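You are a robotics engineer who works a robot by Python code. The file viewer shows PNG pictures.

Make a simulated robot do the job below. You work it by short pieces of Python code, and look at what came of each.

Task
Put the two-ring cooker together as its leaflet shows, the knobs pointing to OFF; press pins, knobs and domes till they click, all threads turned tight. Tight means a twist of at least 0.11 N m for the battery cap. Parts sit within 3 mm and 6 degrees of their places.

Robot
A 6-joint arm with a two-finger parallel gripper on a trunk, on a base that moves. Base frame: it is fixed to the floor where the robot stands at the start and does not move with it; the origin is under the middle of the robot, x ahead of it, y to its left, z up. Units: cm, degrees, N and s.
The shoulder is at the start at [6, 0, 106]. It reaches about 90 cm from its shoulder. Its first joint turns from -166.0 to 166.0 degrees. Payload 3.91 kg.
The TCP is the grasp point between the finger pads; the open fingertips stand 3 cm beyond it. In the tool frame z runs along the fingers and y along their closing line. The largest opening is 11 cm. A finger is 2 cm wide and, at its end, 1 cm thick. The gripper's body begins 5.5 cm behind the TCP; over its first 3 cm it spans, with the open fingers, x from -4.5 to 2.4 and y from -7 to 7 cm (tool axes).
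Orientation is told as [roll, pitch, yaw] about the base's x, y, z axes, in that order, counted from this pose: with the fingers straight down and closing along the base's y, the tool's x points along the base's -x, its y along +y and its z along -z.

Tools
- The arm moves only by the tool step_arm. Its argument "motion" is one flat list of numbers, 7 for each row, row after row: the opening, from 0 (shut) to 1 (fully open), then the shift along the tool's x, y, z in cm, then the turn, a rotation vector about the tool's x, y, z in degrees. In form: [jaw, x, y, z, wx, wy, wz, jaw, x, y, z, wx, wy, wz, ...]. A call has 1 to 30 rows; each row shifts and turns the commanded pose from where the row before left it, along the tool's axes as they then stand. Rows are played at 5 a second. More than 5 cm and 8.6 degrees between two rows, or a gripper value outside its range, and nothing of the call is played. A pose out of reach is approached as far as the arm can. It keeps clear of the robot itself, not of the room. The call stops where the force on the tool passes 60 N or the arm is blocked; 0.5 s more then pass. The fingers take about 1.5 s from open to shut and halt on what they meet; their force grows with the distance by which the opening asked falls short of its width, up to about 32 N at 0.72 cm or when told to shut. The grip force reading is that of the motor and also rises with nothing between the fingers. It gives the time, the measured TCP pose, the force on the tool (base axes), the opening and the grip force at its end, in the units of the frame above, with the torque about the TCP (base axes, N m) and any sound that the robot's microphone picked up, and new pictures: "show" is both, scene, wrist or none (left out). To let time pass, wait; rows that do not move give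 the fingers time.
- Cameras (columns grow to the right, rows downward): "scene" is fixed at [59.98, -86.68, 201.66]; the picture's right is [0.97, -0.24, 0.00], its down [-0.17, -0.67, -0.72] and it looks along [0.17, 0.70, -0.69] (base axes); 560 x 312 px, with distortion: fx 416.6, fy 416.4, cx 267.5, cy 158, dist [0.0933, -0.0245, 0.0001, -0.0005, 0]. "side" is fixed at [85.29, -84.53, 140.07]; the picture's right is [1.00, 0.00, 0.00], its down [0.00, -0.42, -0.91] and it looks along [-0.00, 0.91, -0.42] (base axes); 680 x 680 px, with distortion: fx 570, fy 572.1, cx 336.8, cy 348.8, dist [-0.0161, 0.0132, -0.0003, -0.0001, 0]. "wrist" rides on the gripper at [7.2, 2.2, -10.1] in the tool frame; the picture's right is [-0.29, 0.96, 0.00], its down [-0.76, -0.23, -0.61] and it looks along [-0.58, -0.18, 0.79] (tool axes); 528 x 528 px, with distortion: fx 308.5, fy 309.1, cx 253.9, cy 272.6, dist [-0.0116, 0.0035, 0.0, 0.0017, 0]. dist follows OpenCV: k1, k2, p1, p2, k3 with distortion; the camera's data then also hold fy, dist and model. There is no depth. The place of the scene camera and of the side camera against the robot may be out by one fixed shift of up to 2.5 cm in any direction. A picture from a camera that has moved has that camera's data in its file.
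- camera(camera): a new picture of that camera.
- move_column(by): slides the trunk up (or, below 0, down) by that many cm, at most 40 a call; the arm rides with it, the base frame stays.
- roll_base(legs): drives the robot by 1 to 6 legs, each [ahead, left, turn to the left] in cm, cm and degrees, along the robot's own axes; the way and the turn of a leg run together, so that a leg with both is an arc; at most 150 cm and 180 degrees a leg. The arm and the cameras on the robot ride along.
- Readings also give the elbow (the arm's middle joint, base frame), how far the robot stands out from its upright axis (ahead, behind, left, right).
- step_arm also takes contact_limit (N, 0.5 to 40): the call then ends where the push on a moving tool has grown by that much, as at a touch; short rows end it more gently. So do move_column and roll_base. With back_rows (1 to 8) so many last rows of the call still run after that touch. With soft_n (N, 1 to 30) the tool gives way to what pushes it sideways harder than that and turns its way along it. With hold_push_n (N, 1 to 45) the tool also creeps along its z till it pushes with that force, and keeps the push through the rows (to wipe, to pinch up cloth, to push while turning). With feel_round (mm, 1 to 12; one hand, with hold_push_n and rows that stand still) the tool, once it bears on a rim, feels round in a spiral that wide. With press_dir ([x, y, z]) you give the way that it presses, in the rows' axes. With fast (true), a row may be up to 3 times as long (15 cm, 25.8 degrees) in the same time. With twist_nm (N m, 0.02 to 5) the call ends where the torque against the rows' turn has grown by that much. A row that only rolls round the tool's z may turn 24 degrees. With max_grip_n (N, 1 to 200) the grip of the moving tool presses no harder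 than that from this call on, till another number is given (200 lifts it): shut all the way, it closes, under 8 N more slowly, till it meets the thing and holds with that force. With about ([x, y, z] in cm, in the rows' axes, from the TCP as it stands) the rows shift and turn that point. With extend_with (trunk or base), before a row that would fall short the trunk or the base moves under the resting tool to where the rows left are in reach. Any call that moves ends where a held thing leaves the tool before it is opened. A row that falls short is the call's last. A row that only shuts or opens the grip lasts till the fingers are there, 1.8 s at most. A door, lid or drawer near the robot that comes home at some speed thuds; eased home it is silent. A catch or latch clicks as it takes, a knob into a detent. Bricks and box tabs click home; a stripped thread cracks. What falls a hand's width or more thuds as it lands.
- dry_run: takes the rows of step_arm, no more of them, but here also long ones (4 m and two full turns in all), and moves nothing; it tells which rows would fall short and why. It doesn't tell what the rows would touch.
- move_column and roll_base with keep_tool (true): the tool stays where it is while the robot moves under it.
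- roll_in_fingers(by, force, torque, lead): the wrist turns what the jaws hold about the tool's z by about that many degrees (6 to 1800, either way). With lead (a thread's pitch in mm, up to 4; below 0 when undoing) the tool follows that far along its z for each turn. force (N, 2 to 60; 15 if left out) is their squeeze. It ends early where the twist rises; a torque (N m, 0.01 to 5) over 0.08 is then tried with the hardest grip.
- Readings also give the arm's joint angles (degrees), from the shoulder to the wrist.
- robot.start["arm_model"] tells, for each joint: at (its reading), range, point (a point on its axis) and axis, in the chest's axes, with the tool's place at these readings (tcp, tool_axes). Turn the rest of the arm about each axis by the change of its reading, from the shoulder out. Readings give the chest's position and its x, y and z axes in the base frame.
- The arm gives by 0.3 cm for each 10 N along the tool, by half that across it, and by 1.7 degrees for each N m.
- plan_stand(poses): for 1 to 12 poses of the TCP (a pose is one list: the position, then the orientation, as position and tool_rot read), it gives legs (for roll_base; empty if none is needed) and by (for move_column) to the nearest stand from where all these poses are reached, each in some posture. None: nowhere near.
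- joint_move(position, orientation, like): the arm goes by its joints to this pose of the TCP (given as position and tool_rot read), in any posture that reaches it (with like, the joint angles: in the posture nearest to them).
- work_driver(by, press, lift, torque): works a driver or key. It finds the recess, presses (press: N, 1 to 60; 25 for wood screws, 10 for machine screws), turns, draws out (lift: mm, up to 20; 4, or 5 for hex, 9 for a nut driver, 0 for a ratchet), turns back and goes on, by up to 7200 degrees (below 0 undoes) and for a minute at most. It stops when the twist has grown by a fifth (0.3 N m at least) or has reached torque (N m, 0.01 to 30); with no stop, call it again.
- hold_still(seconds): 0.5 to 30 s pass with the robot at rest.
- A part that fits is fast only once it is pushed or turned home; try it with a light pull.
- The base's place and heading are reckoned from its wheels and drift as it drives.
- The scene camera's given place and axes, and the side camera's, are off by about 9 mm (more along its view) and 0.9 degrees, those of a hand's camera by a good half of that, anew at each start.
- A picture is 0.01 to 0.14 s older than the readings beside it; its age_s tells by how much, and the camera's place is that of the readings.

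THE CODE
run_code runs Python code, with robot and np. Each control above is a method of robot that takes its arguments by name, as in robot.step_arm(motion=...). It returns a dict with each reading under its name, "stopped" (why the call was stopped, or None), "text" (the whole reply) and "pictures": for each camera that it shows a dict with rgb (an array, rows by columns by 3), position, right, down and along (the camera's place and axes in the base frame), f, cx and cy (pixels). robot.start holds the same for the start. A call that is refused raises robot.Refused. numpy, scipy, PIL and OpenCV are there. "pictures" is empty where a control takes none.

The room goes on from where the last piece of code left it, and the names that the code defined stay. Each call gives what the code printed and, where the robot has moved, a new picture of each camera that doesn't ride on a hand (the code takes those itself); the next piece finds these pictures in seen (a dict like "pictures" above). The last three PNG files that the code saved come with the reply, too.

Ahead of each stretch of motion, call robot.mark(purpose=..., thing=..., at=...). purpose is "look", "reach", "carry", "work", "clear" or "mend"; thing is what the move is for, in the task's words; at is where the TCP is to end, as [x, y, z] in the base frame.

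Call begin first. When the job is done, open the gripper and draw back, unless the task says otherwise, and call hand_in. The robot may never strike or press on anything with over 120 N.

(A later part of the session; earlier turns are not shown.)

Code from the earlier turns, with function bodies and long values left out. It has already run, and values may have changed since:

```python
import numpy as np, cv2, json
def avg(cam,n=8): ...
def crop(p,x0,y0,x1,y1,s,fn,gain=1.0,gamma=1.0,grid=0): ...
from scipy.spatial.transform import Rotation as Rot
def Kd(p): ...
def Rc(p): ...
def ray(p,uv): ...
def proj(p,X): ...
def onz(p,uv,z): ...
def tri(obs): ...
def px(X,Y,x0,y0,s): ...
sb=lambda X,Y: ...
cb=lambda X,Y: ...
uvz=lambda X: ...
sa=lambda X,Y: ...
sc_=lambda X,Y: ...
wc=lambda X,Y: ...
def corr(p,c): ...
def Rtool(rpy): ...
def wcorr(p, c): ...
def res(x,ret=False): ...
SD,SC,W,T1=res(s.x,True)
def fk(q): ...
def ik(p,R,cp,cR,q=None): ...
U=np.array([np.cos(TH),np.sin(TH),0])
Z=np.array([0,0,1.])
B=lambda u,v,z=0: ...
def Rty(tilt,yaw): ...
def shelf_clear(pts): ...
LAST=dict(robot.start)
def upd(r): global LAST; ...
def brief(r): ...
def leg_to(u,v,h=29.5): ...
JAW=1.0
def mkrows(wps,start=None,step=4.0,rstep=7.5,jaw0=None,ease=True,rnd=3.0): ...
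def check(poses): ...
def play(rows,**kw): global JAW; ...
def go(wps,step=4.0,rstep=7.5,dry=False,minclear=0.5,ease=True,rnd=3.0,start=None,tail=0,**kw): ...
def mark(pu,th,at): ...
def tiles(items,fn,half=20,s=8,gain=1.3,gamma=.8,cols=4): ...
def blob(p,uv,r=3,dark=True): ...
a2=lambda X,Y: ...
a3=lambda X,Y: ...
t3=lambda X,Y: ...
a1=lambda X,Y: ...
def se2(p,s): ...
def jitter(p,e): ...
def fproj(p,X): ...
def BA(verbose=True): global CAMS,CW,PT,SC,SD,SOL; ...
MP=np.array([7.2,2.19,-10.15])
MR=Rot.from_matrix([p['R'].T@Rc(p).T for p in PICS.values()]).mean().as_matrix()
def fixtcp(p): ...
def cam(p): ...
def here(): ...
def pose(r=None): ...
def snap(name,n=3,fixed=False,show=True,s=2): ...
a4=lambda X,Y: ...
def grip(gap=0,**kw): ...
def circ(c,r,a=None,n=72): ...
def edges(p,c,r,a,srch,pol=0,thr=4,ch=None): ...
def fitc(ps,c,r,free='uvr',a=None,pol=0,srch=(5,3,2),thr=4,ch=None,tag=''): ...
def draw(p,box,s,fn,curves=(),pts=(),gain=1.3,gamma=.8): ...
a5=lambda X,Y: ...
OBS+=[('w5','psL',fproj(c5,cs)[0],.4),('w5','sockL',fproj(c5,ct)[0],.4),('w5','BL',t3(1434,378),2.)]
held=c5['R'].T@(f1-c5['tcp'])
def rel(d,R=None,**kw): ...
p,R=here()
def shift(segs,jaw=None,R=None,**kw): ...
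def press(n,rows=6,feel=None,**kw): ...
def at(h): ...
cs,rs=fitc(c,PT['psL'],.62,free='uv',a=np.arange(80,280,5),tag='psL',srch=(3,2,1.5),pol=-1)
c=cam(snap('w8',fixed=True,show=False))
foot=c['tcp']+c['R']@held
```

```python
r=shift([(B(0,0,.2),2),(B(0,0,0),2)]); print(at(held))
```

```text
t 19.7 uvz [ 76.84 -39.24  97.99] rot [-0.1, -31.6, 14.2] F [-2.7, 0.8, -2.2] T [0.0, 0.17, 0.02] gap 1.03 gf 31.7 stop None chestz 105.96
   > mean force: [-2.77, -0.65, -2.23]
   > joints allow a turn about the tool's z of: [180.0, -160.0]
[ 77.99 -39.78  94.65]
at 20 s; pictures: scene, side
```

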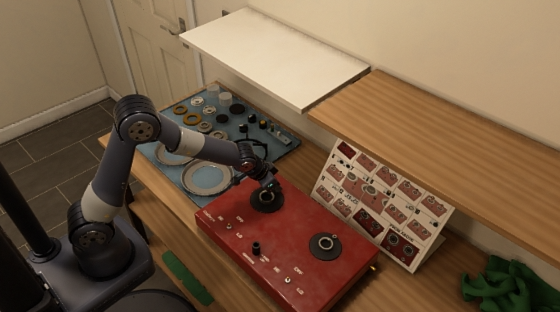

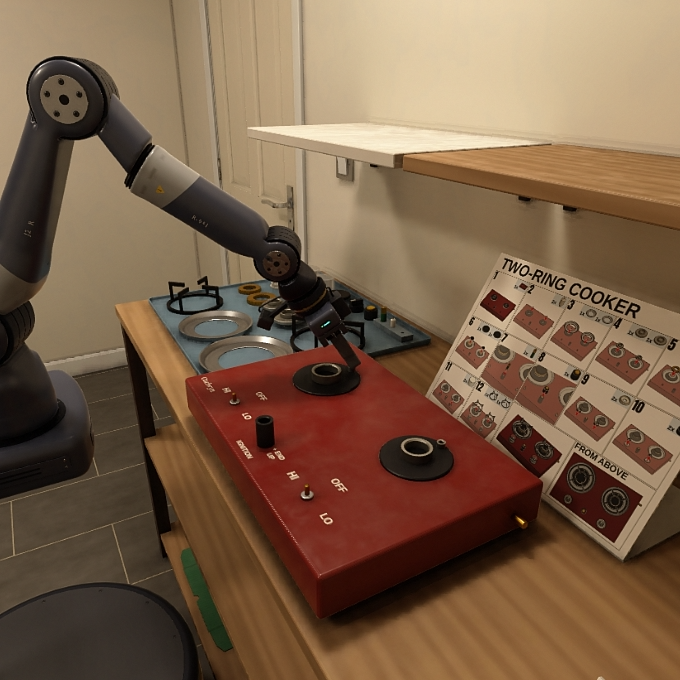

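```python
def camtcp():
    p=robot.camera(camera='wrist')['pictures']['wrist']; R=Rc(p).T@MR.T; return p['position']-R@MP,R
def here():
    p,R=camtcp(); p2,R2=pose(LAST); return (p+p2)/2,Rot.from_matrix([R,R2]).mean().as_matrix()
p,R=here(); mark('clear','pin',p+3.4*Z)
grip(2.5)
R1=Rty(30,2); g=PT['pin2']*[1,1,0]-1.0*U+91.05*Z
mark('reach','pin',g)
p,R=here()
go([(p+3.4*Z-.5*U,R,2.5),(B(85,-30,100.8),None),(B(97,-16,97.3),R1),(g-3.2*R1[:,2],R1,2.5)],rnd=1.6)
c=cam(snap('w9',fixed=True,show=False))
f1,r1=fitc(c,PT['pin2']*[1,1,0]+87.7*Z,.55,free='uv',a=np.arange(110,250,5),tag='pin foot',srch=(4,2),pol=-1)
draw(c,(200,130,420,280),6,'a.png',[circ(f1,.55,n=40),circ(f1+1.6*Z,.55,n=40)],[PT['h1'],PT['h3'],PT['bat']])
crop(c['side'],300,335,380,395,12,'b.png',1.3,.8,10);
```

```text
t 20.3 uvz [ 76.85 -39.49  98.13] rot [-0.1, -31.6, 14.2] F [-0.1, -0.2, 0.4] T [0.0, 0.01, 0.01] gap 2.56 gf 0.0 stop None chestz 105.97
   > mean force: [-0.88, 0.08, -0.82]
   > joints allow a turn about the tool's z of: [180.0, -160.0]
rows 12 shelf 3.5 ikerr 0.00 minq3 30 q [-3.61 70.8  29.91 -1.5  49.29  2.9 ]
t 23.2 uvz [100.68 -14.45  93.69] rot [0.0, -30.5, 31.7] F [0.4, -1.4, -0.4] T [-0.03, 0.01, 0.03] gap 2.56 gf 0.1 stop None chestz 105.97
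   > joints allow a turn about the tool's z of: [170.0, -170.0]
   miss [-0.11  0.23 -0.14] [ 0.23 -0.43  0.16]
fit pin foot [103.79 -14.58  87.7    0.55] n 24 med 0.18
at 23 s; pictures: scene, side, a.png, b.png
```

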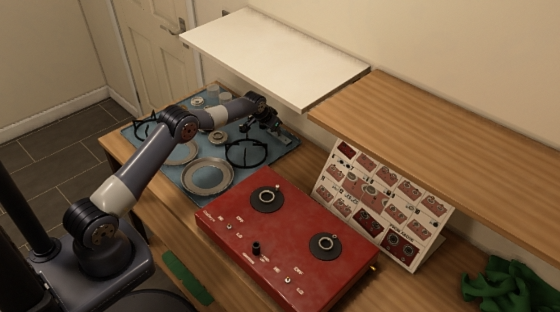

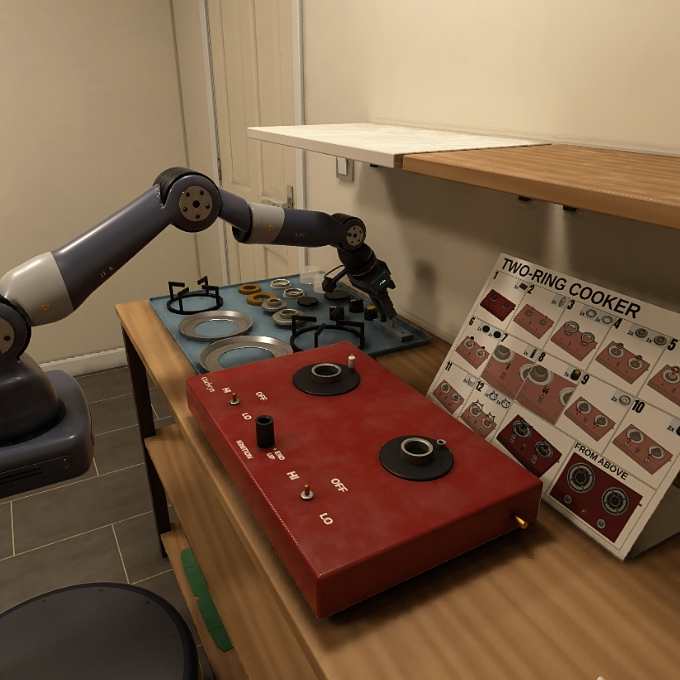

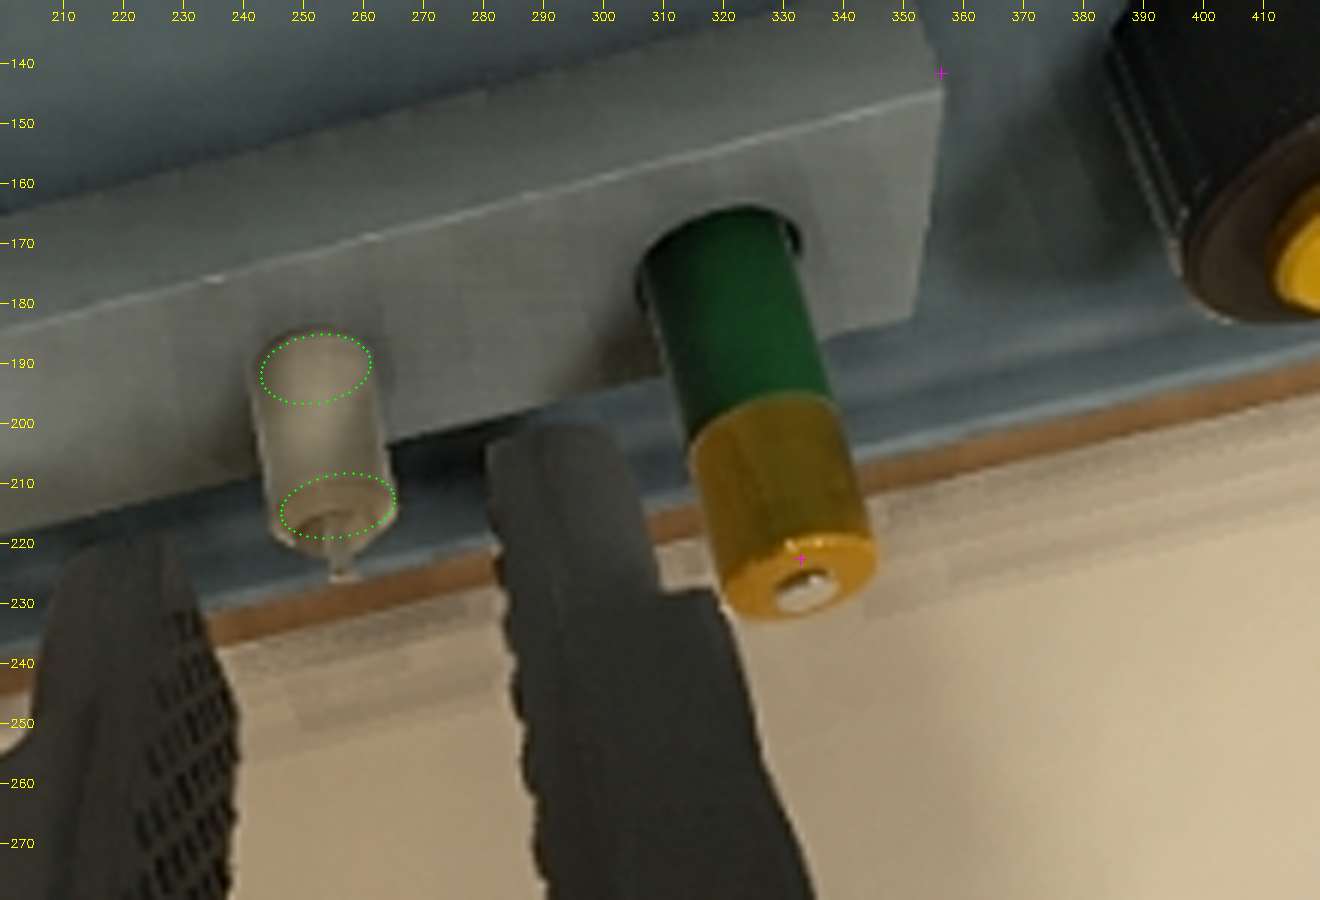

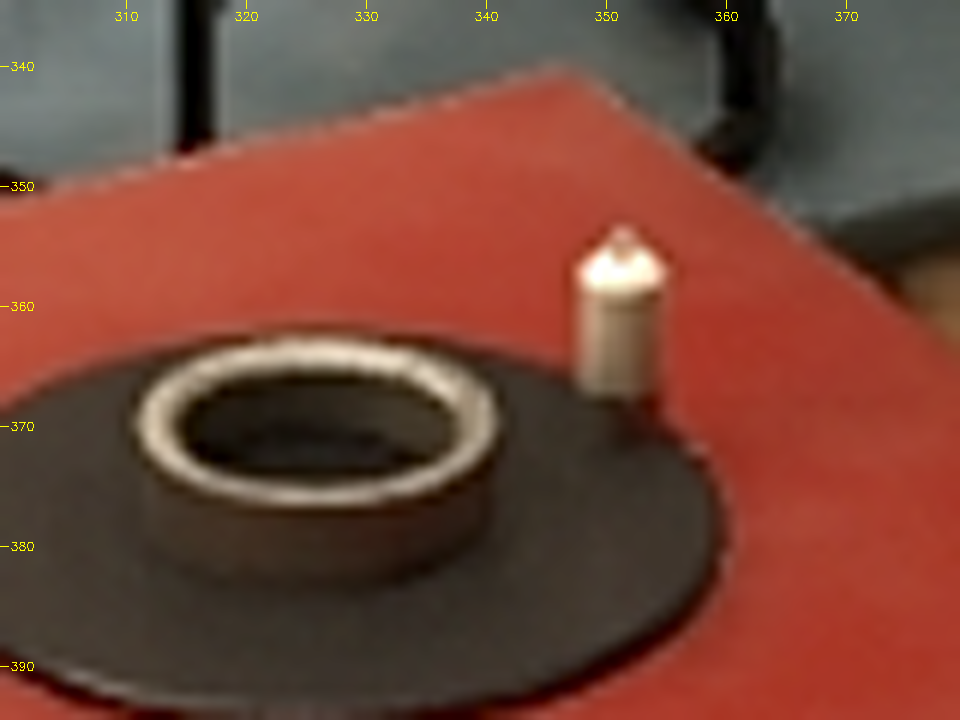

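```python
print(uvz(c['tcp']),uvz(c['tcp_read']))
g=B(102.5,-14.6,91.05)
go([(g,R1,2.5)],step=1.6,contact_limit=8)
c=cam(snap('w10',show=False))
f1,r1=fitc(c,PT['pin2']*[1,1,0]+87.7*Z,.6,free='uv',a=np.arange(110,250,5),tag='pin foot',srch=(4,2),pol=-1)
draw(c,(200,130,420,280),6,'a.png',[circ(f1,.6,n=40),circ(f1+1.6*Z,.6,n=40)],[PT['h1'],PT['h3'],PT['bat']])
print(c['R'].T@(f1-c['tcp']))
```

```text
[100.75 -14.4   93.67] [100.68 -14.45  93.69]
rows 3 shelf 7.3 ikerr 0.00 minq3 22 q [-3.38 77.21 21.57 -1.28 51.18  2.54]
t 24.9 uvz [102.66 -14.73  91.1 ] rot [0.0, -29.8, 31.7] F [0.0, 0.7, 0.7] T [0.01, 0.01, 0.0] gap 2.56 gf 0.0 stop None chestz 105.96
   > joints allow a turn about the tool's z of: [170.0, -170.0]
   miss [ 0.15 -0.05  0.04] [-0.14  0.2   0.15]
fit pin foot [103.65 -14.59  87.7    0.6 ] n 25 med 0.17
[ 0.82 -0.05  3.43]
at 25 s; pictures: scene, side, a.png
```

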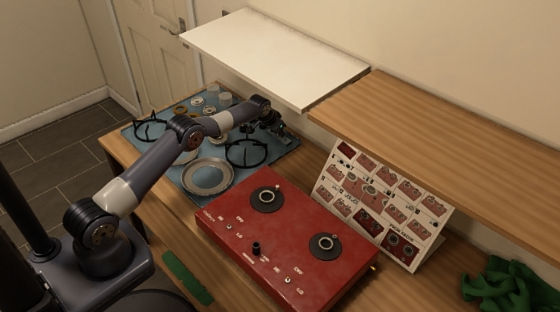

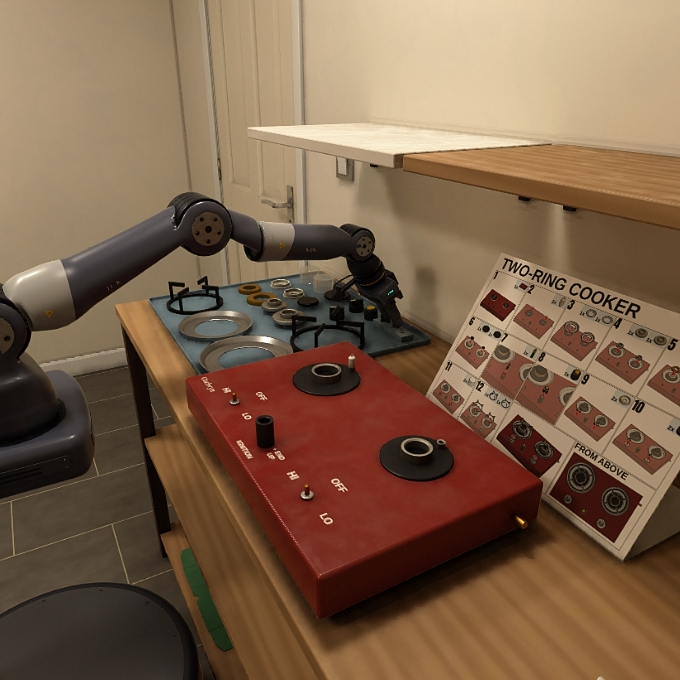

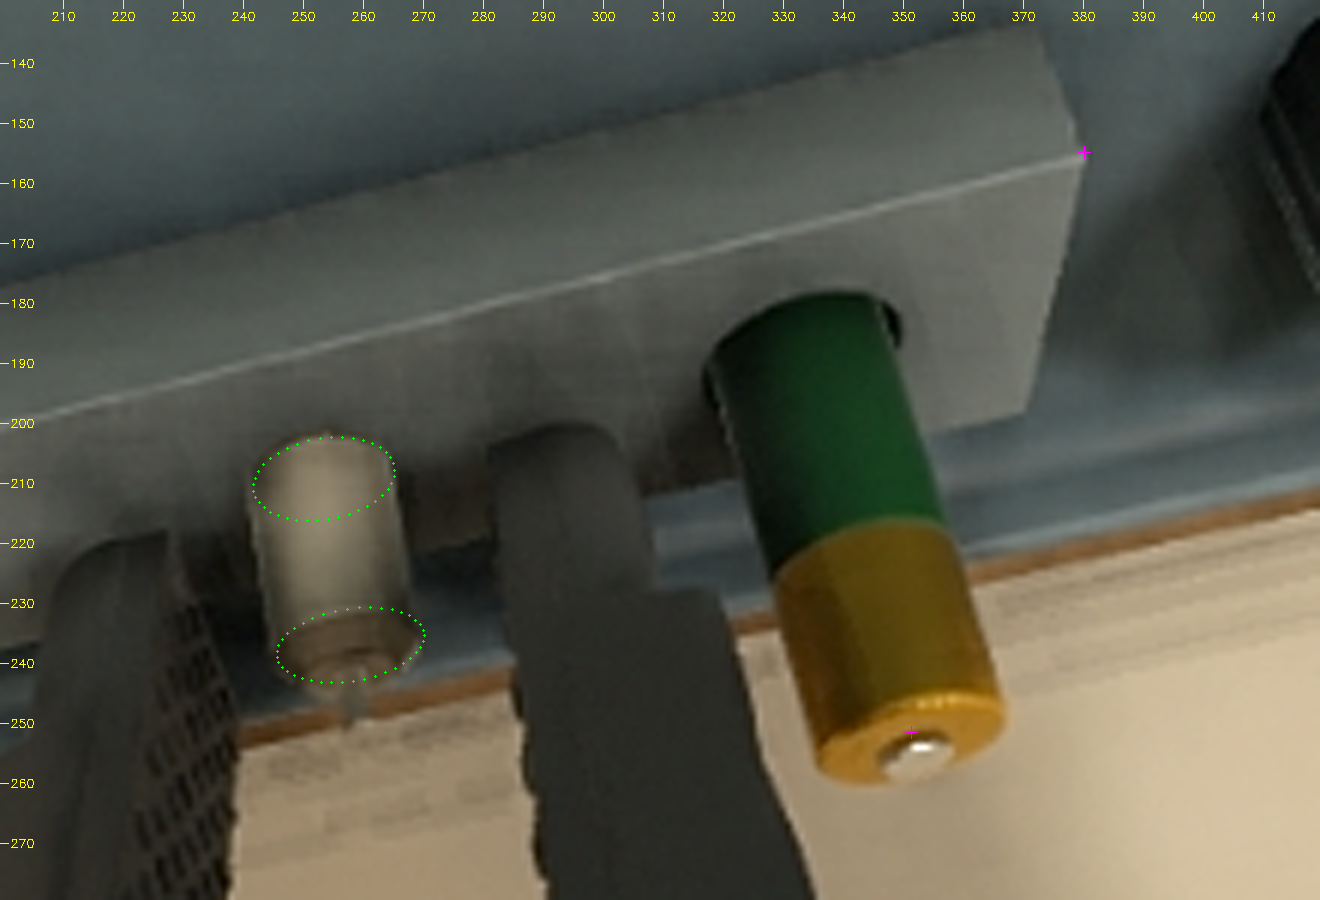

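```python
held=c['R'].T@(f1-c['tcp']); held[1]=0
grip(0); p0,Rg=here()
R2=Rty(30,-35); seat=PT['psR']-R2@held; hov=seat+2.6*Z+B(-.5,.35)
mark('carry','pin',seat)
go([(p0+3.6*Z,Rg),(B(97,-17,97.5),None),(B(83,-31,102.3),Rty(30,-12)),(B(76.5,-50,103),Rty(30,-28)),(hov,R2)],rnd=1.6)
c=cam(snap('w11',fixed=True,s=3)); foot=c['tcp']+c['R']@held
cs,rs=fitc(c,PT['psR'],.62,free='uvr',tag='psR',srch=(5,3,1.5),pol=-1)
f1,r1=fitc(c,foot,.6,free='uv',a=np.arange(80,210,5),tag='pin foot',srch=(3,2),pol=-1); print(uvz(foot))
draw(c,(215,150,295,260),10,'a.png',[circ(f1,.6,n=40),circ(f1-.8*Z,.3,n=20),circ(cs,rs,n=40)],[cs]);
```

```text
t 25.7 uvz [102.65 -14.72  91.1 ] rot [-0.2, -29.7, 31.7] F [0.1, -0.9, 0.2] T [-0.03, 0.02, 0.05] gap 1.06 gf 31.9 stop None chestz 105.96
   > mean force: [0.32, -0.2, -0.2]
   > joints allow a turn about the tool's z of: [170.0, -170.0]
rows 18 shelf 3.0 ikerr 0.00 minq3 19 q [42.62 51.1  56.19  5.19 42.96 -9.84]
t 30.1 uvz [ 75.9  -64.12 100.48] rot [0.3, -30.2, -5.7] F [0.3, 0.4, 0.9] T [-0.02, -0.03, 0.01] gap 1.06 gf 32.4 stop None chestz 105.95
   > joints allow a turn about the tool's z of: [180.0, -160.0]
   miss [-0.19  0.08 -0.09] [ 0.29 -0.28 -0.01]
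fit psR [ 77.39 -65.02  94.53   0.6 ] n 107 med 0.28
fit pin foot [ 76.71 -64.53  96.99   0.6 ] n 26 med 0.14
[ 76.76 -64.53  96.99]
at 30 s; pictures: scene, side, w.png, a.png
```

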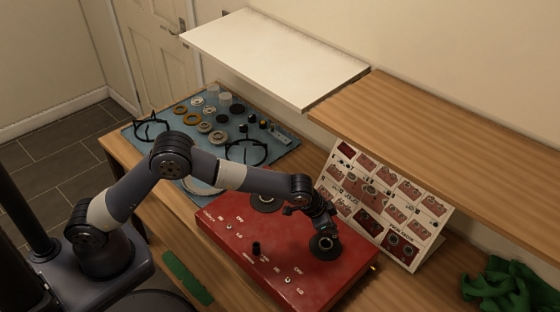

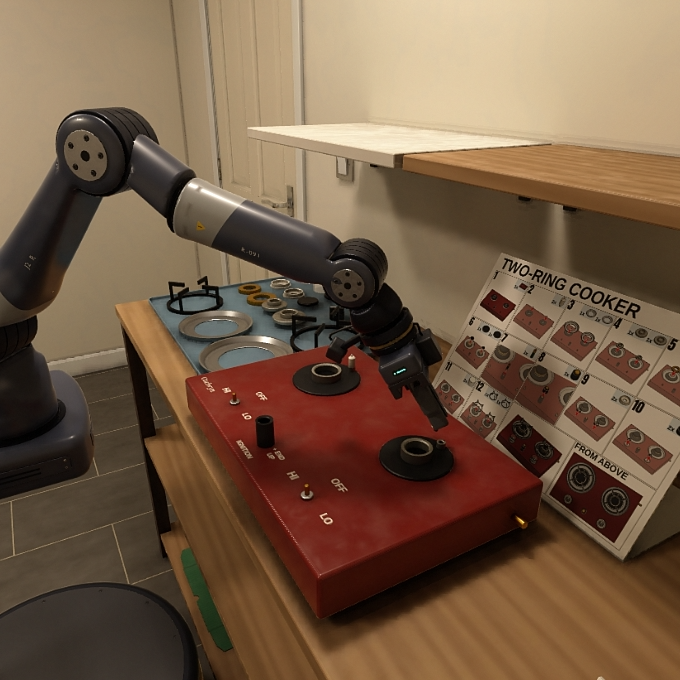

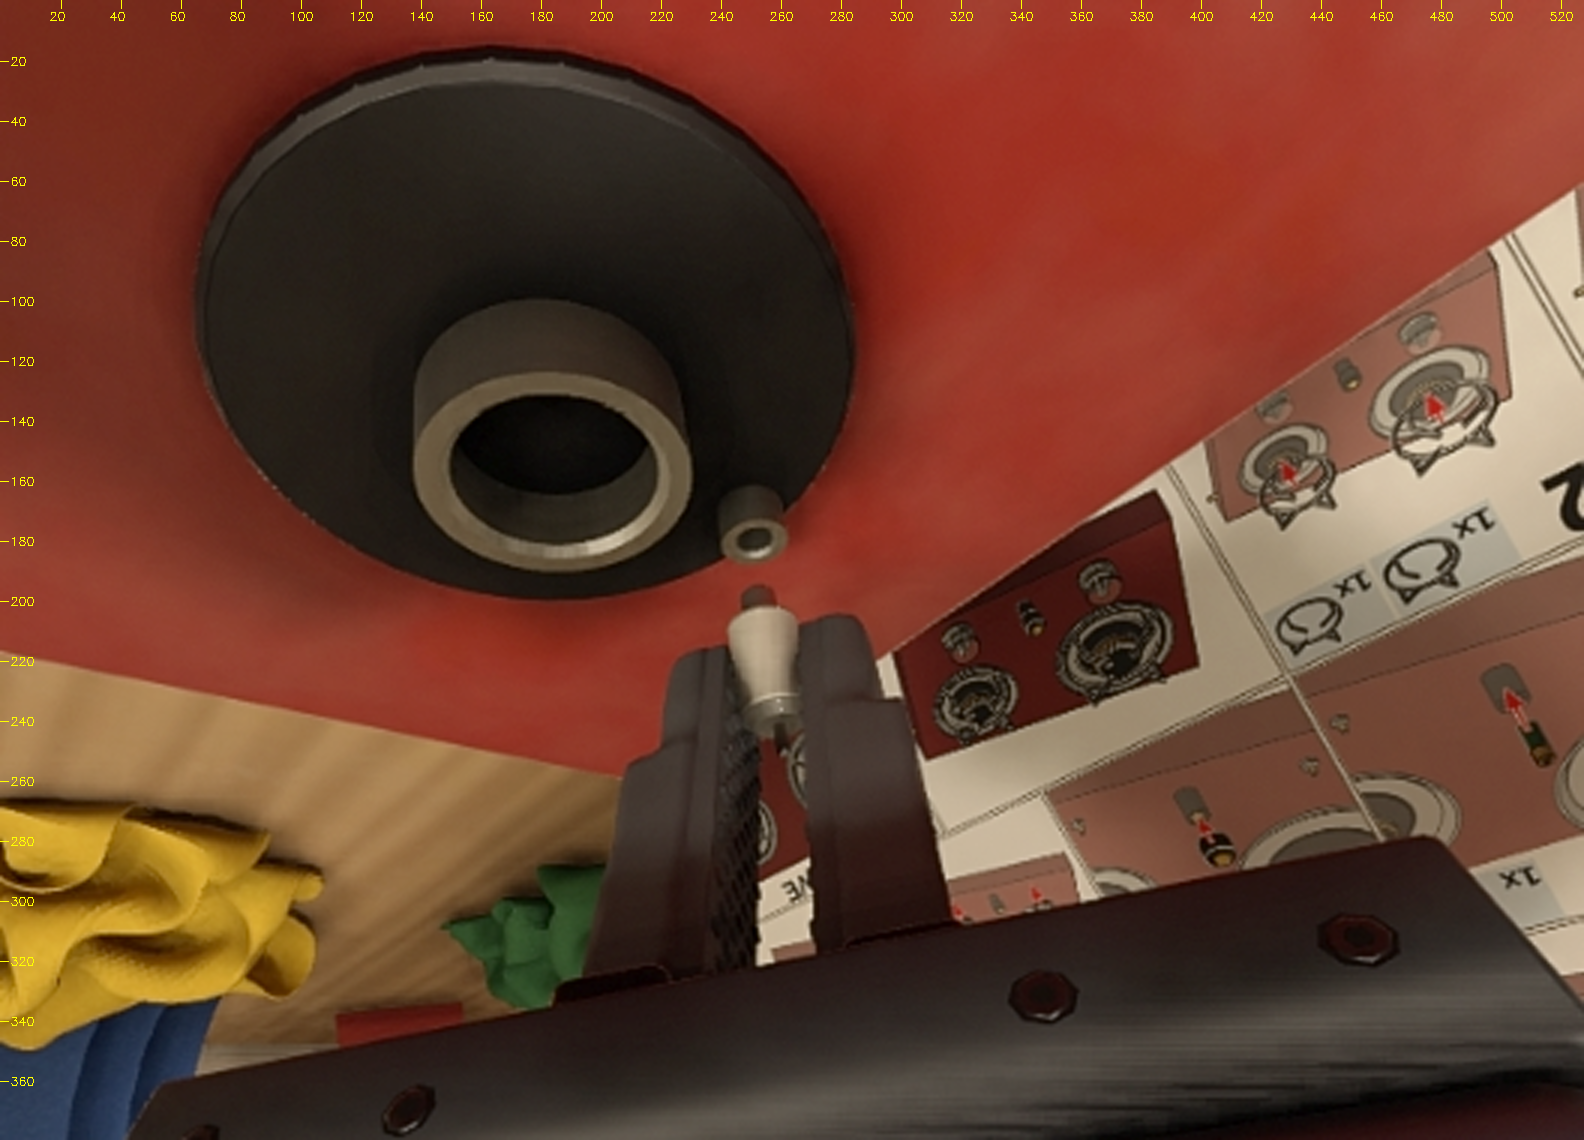

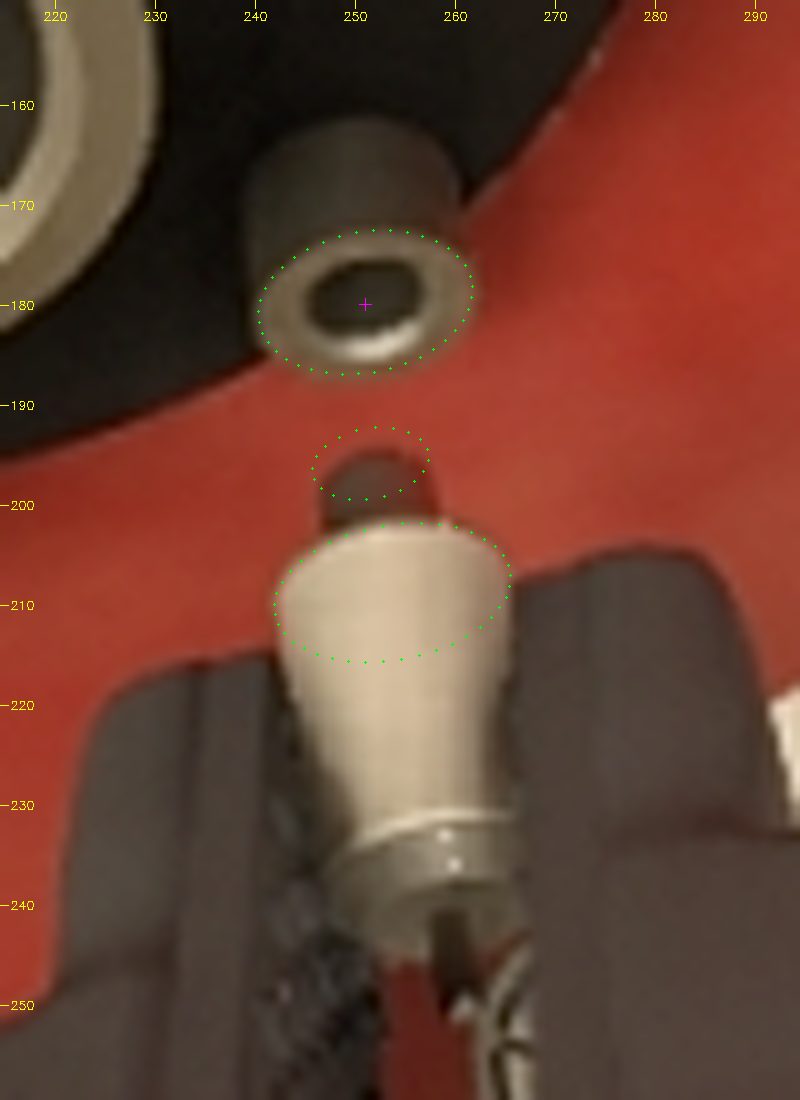

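```python
held=c['R'].T@(f1-c['tcp']); d=cs+.85*Z-f1+B(-.04,.03); print(uvz(d))
ct,rt=fitc(c,PT['sockR'],2.05,tag='tubeR',srch=(5,3,2),pol=-1); cdR,rdR=fitc(c,ct*[1,1,0]+93.5*Z,5.0,tag='disc',srch=(8,4,2),ch=[1,-1,0],pol=1)
OBS+=[('w11','psR',fproj(c,cs)[0],.4),('w11','sockR',fproj(c,ct)[0],.4)]
mark('work','pin',cs-c['R']@held)
shift([(d*[1,1,0]+.5*d[2]*Z,2),(.5*d[2]*Z,2)],contact_limit=5); print(at(held))
c=cam(snap('w12',show=False)); foot=c['tcp']+c['R']@held; print(uvz(foot))
cs,rs=fitc(c,PT['psR'],.62,free='uv',a=np.arange(45,245,5),tag='psR',srch=(3,2,1.5),pol=-1)
draw(c,(215,160,295,260),11,'a.png',[circ(foot,.6,n=40),circ(foot-.67*Z,.27,n=20),circ(cs,.62,n=40)],[cs]);
```

```text
[ 0.65 -0.46 -1.61]
fit tubeR [ 73.25 -65.04  95.17   2.1 ] n 119 med 0.13
fit disc [ 73.26 -65.08  93.5    5.06] n 115 med 0.77
t 31.3 uvz [ 76.49 -64.63  98.76] rot [0.3, -30.2, -5.7] F [0.0, -0.2, -0.9] T [0.01, 0.0, 0.0] gap 1.06 gf 31.7 stop None chestz 105.95
   > joints allow a turn about the tool's z of: [180.0, -160.0]
[ 77.35 -65.19  95.46]
[ 77.41 -65.17  95.54]
fit psR [ 77.57 -65.37  94.53   0.62] n 39 med 0.19
at 31 s; pictures: scene, side, a.png
```

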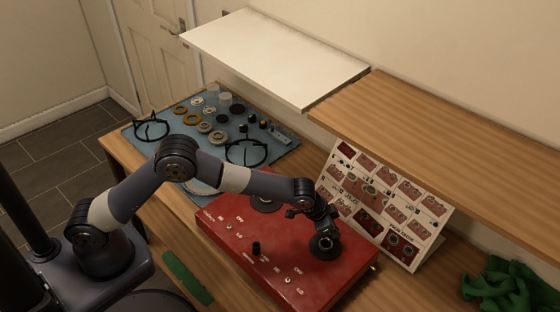

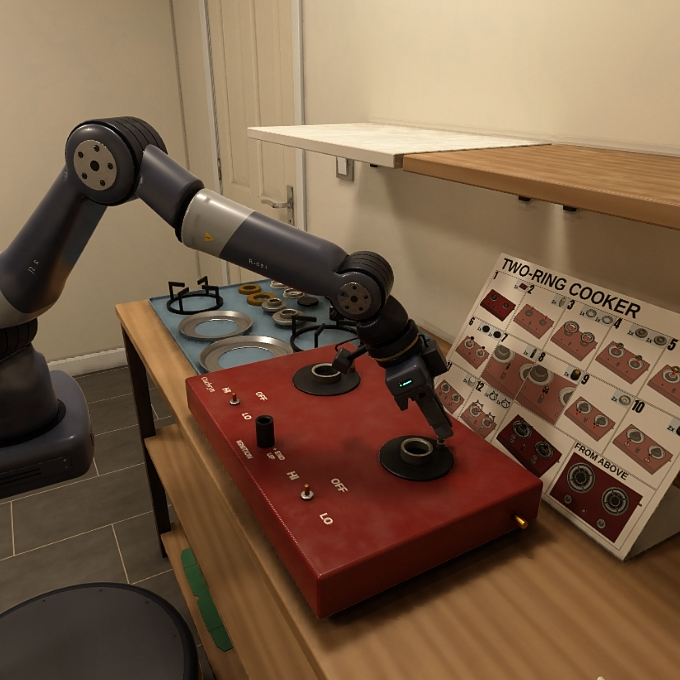

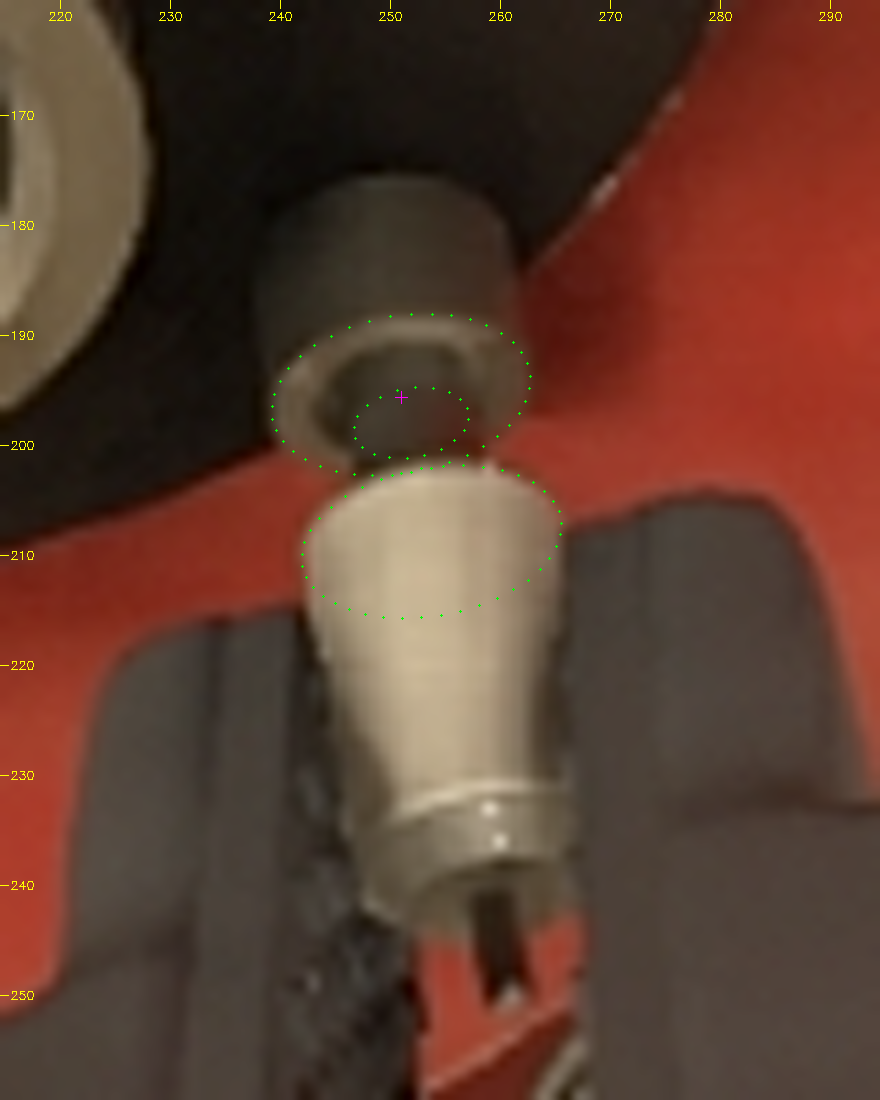

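```python
r=press(18,rows=6,feel=3); print(at(held))
if 'snap' in r['text'].split('heard')[-1] and 'heard' in r['text']:
    r=shift([(B(0,0,.2),2),(B(0,0,0),2)]); print(at(held))
c=cam(snap('w13',show=False)); foot=c['tcp']+c['R']@held
draw(c,(215,160,295,260),11,'a.png',[circ(foot,.6,n=40)]);
```

```text
t 34.5 uvz [ 76.52 -64.6   97.97] rot [0.3, -31.4, -5.4] F [-1.3, -0.4, 3.4] T [0.01, 0.05, -0.01] gap 1.06 gf 31.8 stop stopped in row 6: it sank and bears again, or is held from two sides; the commanded pose is now the measured one chestz 105.93
   > mean force: [0.32, -0.13, 7.91]
   > joints allow a turn about the tool's z of: [180.0, -160.0]
   > the tool went since the first touch: [-0.05, 0.0, -0.48]
   > heard: snap
   > stopped in row 6: it sank and bears again, or is held from two sides; the commanded pose is now the measured one
[ 77.35 -65.16  94.56]
t 35.3 uvz [ 76.53 -64.61  97.97] rot [0.4, -31.2, -5.6] F [-2.1, -0.5, -2.4] T [0.0, 0.13, 0.02] gap 1.06 gf 32.1 stop None chestz 105.95
   > mean force: [-2.02, 0.22, -1.64]
   > joints allow a turn about the tool's z of: [180.0, -160.0]
[ 77.4  -65.22  94.59]
at 35 s; pictures: scene, side, a.png
```

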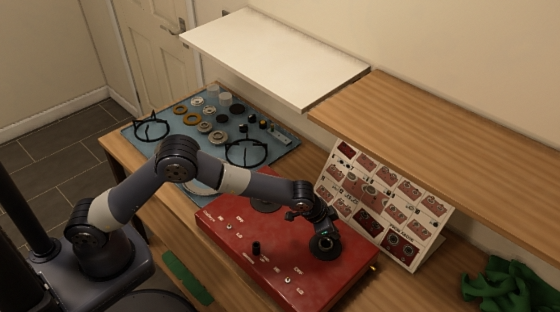

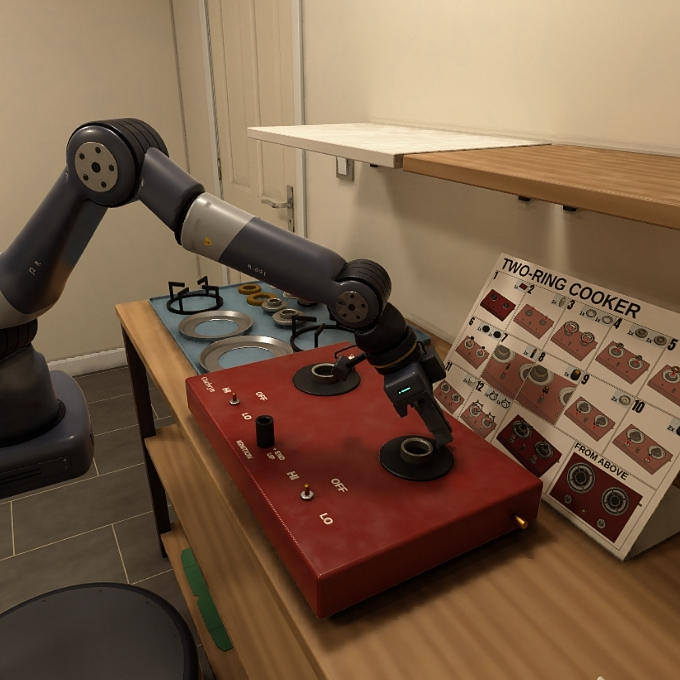

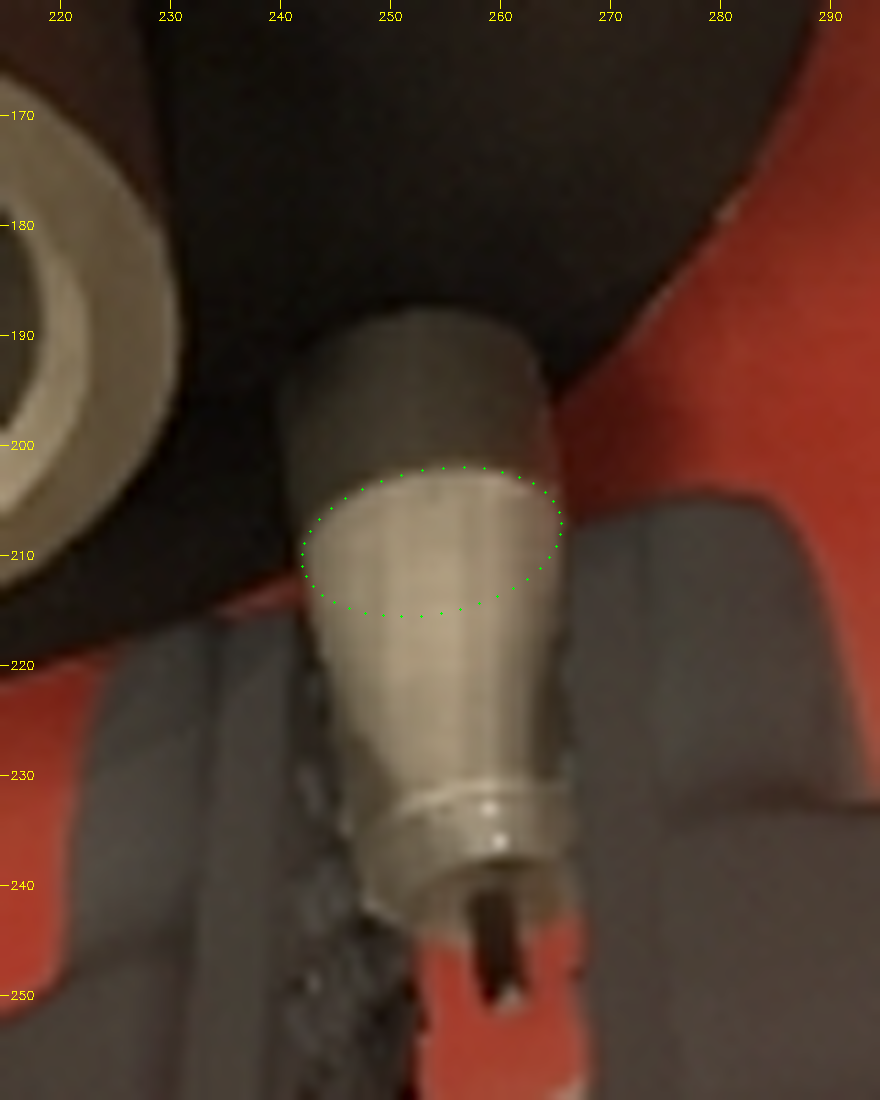

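```python
sg=BA()
c1=CAMS['w1']; 
ch,rh=fitc([c1,SD,SC],B(68.3,-12.4,86.6),5.8,free='uvzr',a=[np.arange(0,360,3),np.arange(-10,150,3),np.arange(0,360,3)],tag='hole',srch=(6,3,2),ch=[1,0,-1],pol=1)
co,ro=fitc([c1,SD,SC],ch*[1,1,0]+87.9*Z,9.3,free='uvzr',a=[np.arange(0,360,3),np.arange(-10,150,3),np.arange(0,360,3)],tag='outer',srch=(6,3,2),ch=[1,0,-1],pol=-1)
cf,rf=fitc([c1],ch,8.1,free='zr',tag='flat',srch=(4,3,2),pol=-1)
cw_,rw=fitc([c1],co,9.0,free='zr',tag='walltop',srch=(2,2),pol=1)
a=draw(c1,(200,80,380,255),7,'a.png',[circ(ch,rh),circ(co,ro),circ(cf,rf),circ(cw_,rw)])
crop(c1,360,35,528,210,7,'b.png',1.2,.8,10)
draw(SD,(170,300,300,380),11,'c.png',[circ(ch,rh),circ(co,ro),circ(cf,rf)]);
```

```text
cost 43.76743025661065 338
sd [ 0.53  0.52 -0.74 -0.33 -0.16  0.69] +- [0.26 0.22 0.16 0.08 0.07 0.14]
sc [ 1.29  0.74 -0.71 -0.81  0.08 -0.17] +- [0.31 0.31 0.26 0.1  0.1  0.13]
cw [-0.26 -0.04 -0.74 -1.16  0.06 -0.67] +- [0.04 0.05 0.06 0.13 0.13 0.11]
sh [ 0.81  0.57 -0.66] +- [0.55 0.52 0.5 ]
tile [21.02 41.76  0.52 30.4  30.32] +- [0.23 0.28 0.   0.09 0.09]
g [3.71 0.96 2.99 0.18] +- [0.14 0.01 0.05 0.03]
s0 [-0.23  0.48  0.17] +- [0.13 0.21 0.24]
fingw0 [ 1.32 -0.47 -0.14  0.39  0.13 -0.44 -0.02 -2.98]
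fingw2 [-0.46 -0.45 -0.29  1.89 -0.38  0.48]
prior [-0.4  -0.07 -0.12  0.67  0.24 -0.08  0.54  0.38 -0.44 -0.47 -0.22  0.99 -1.16  0.11 -0.24 -0.75 -0.1  -2.11 -2.58  0.14 -1.5  -0.87 -0.26  3.57]
fit hole [ 68.52 -12.17  86.49   5.88] n 294 med 0.15
fit outer [ 68.49 -12.21  87.59   9.84] n 285 med 0.16
fit flat [ 68.52 -12.17  86.51   8.62] n 120 med 0.18
fit walltop [ 68.49 -12.21  87.7    9.39] n 78 med 0.12
at 35 s; pictures: a.png, b.png, c.png
```

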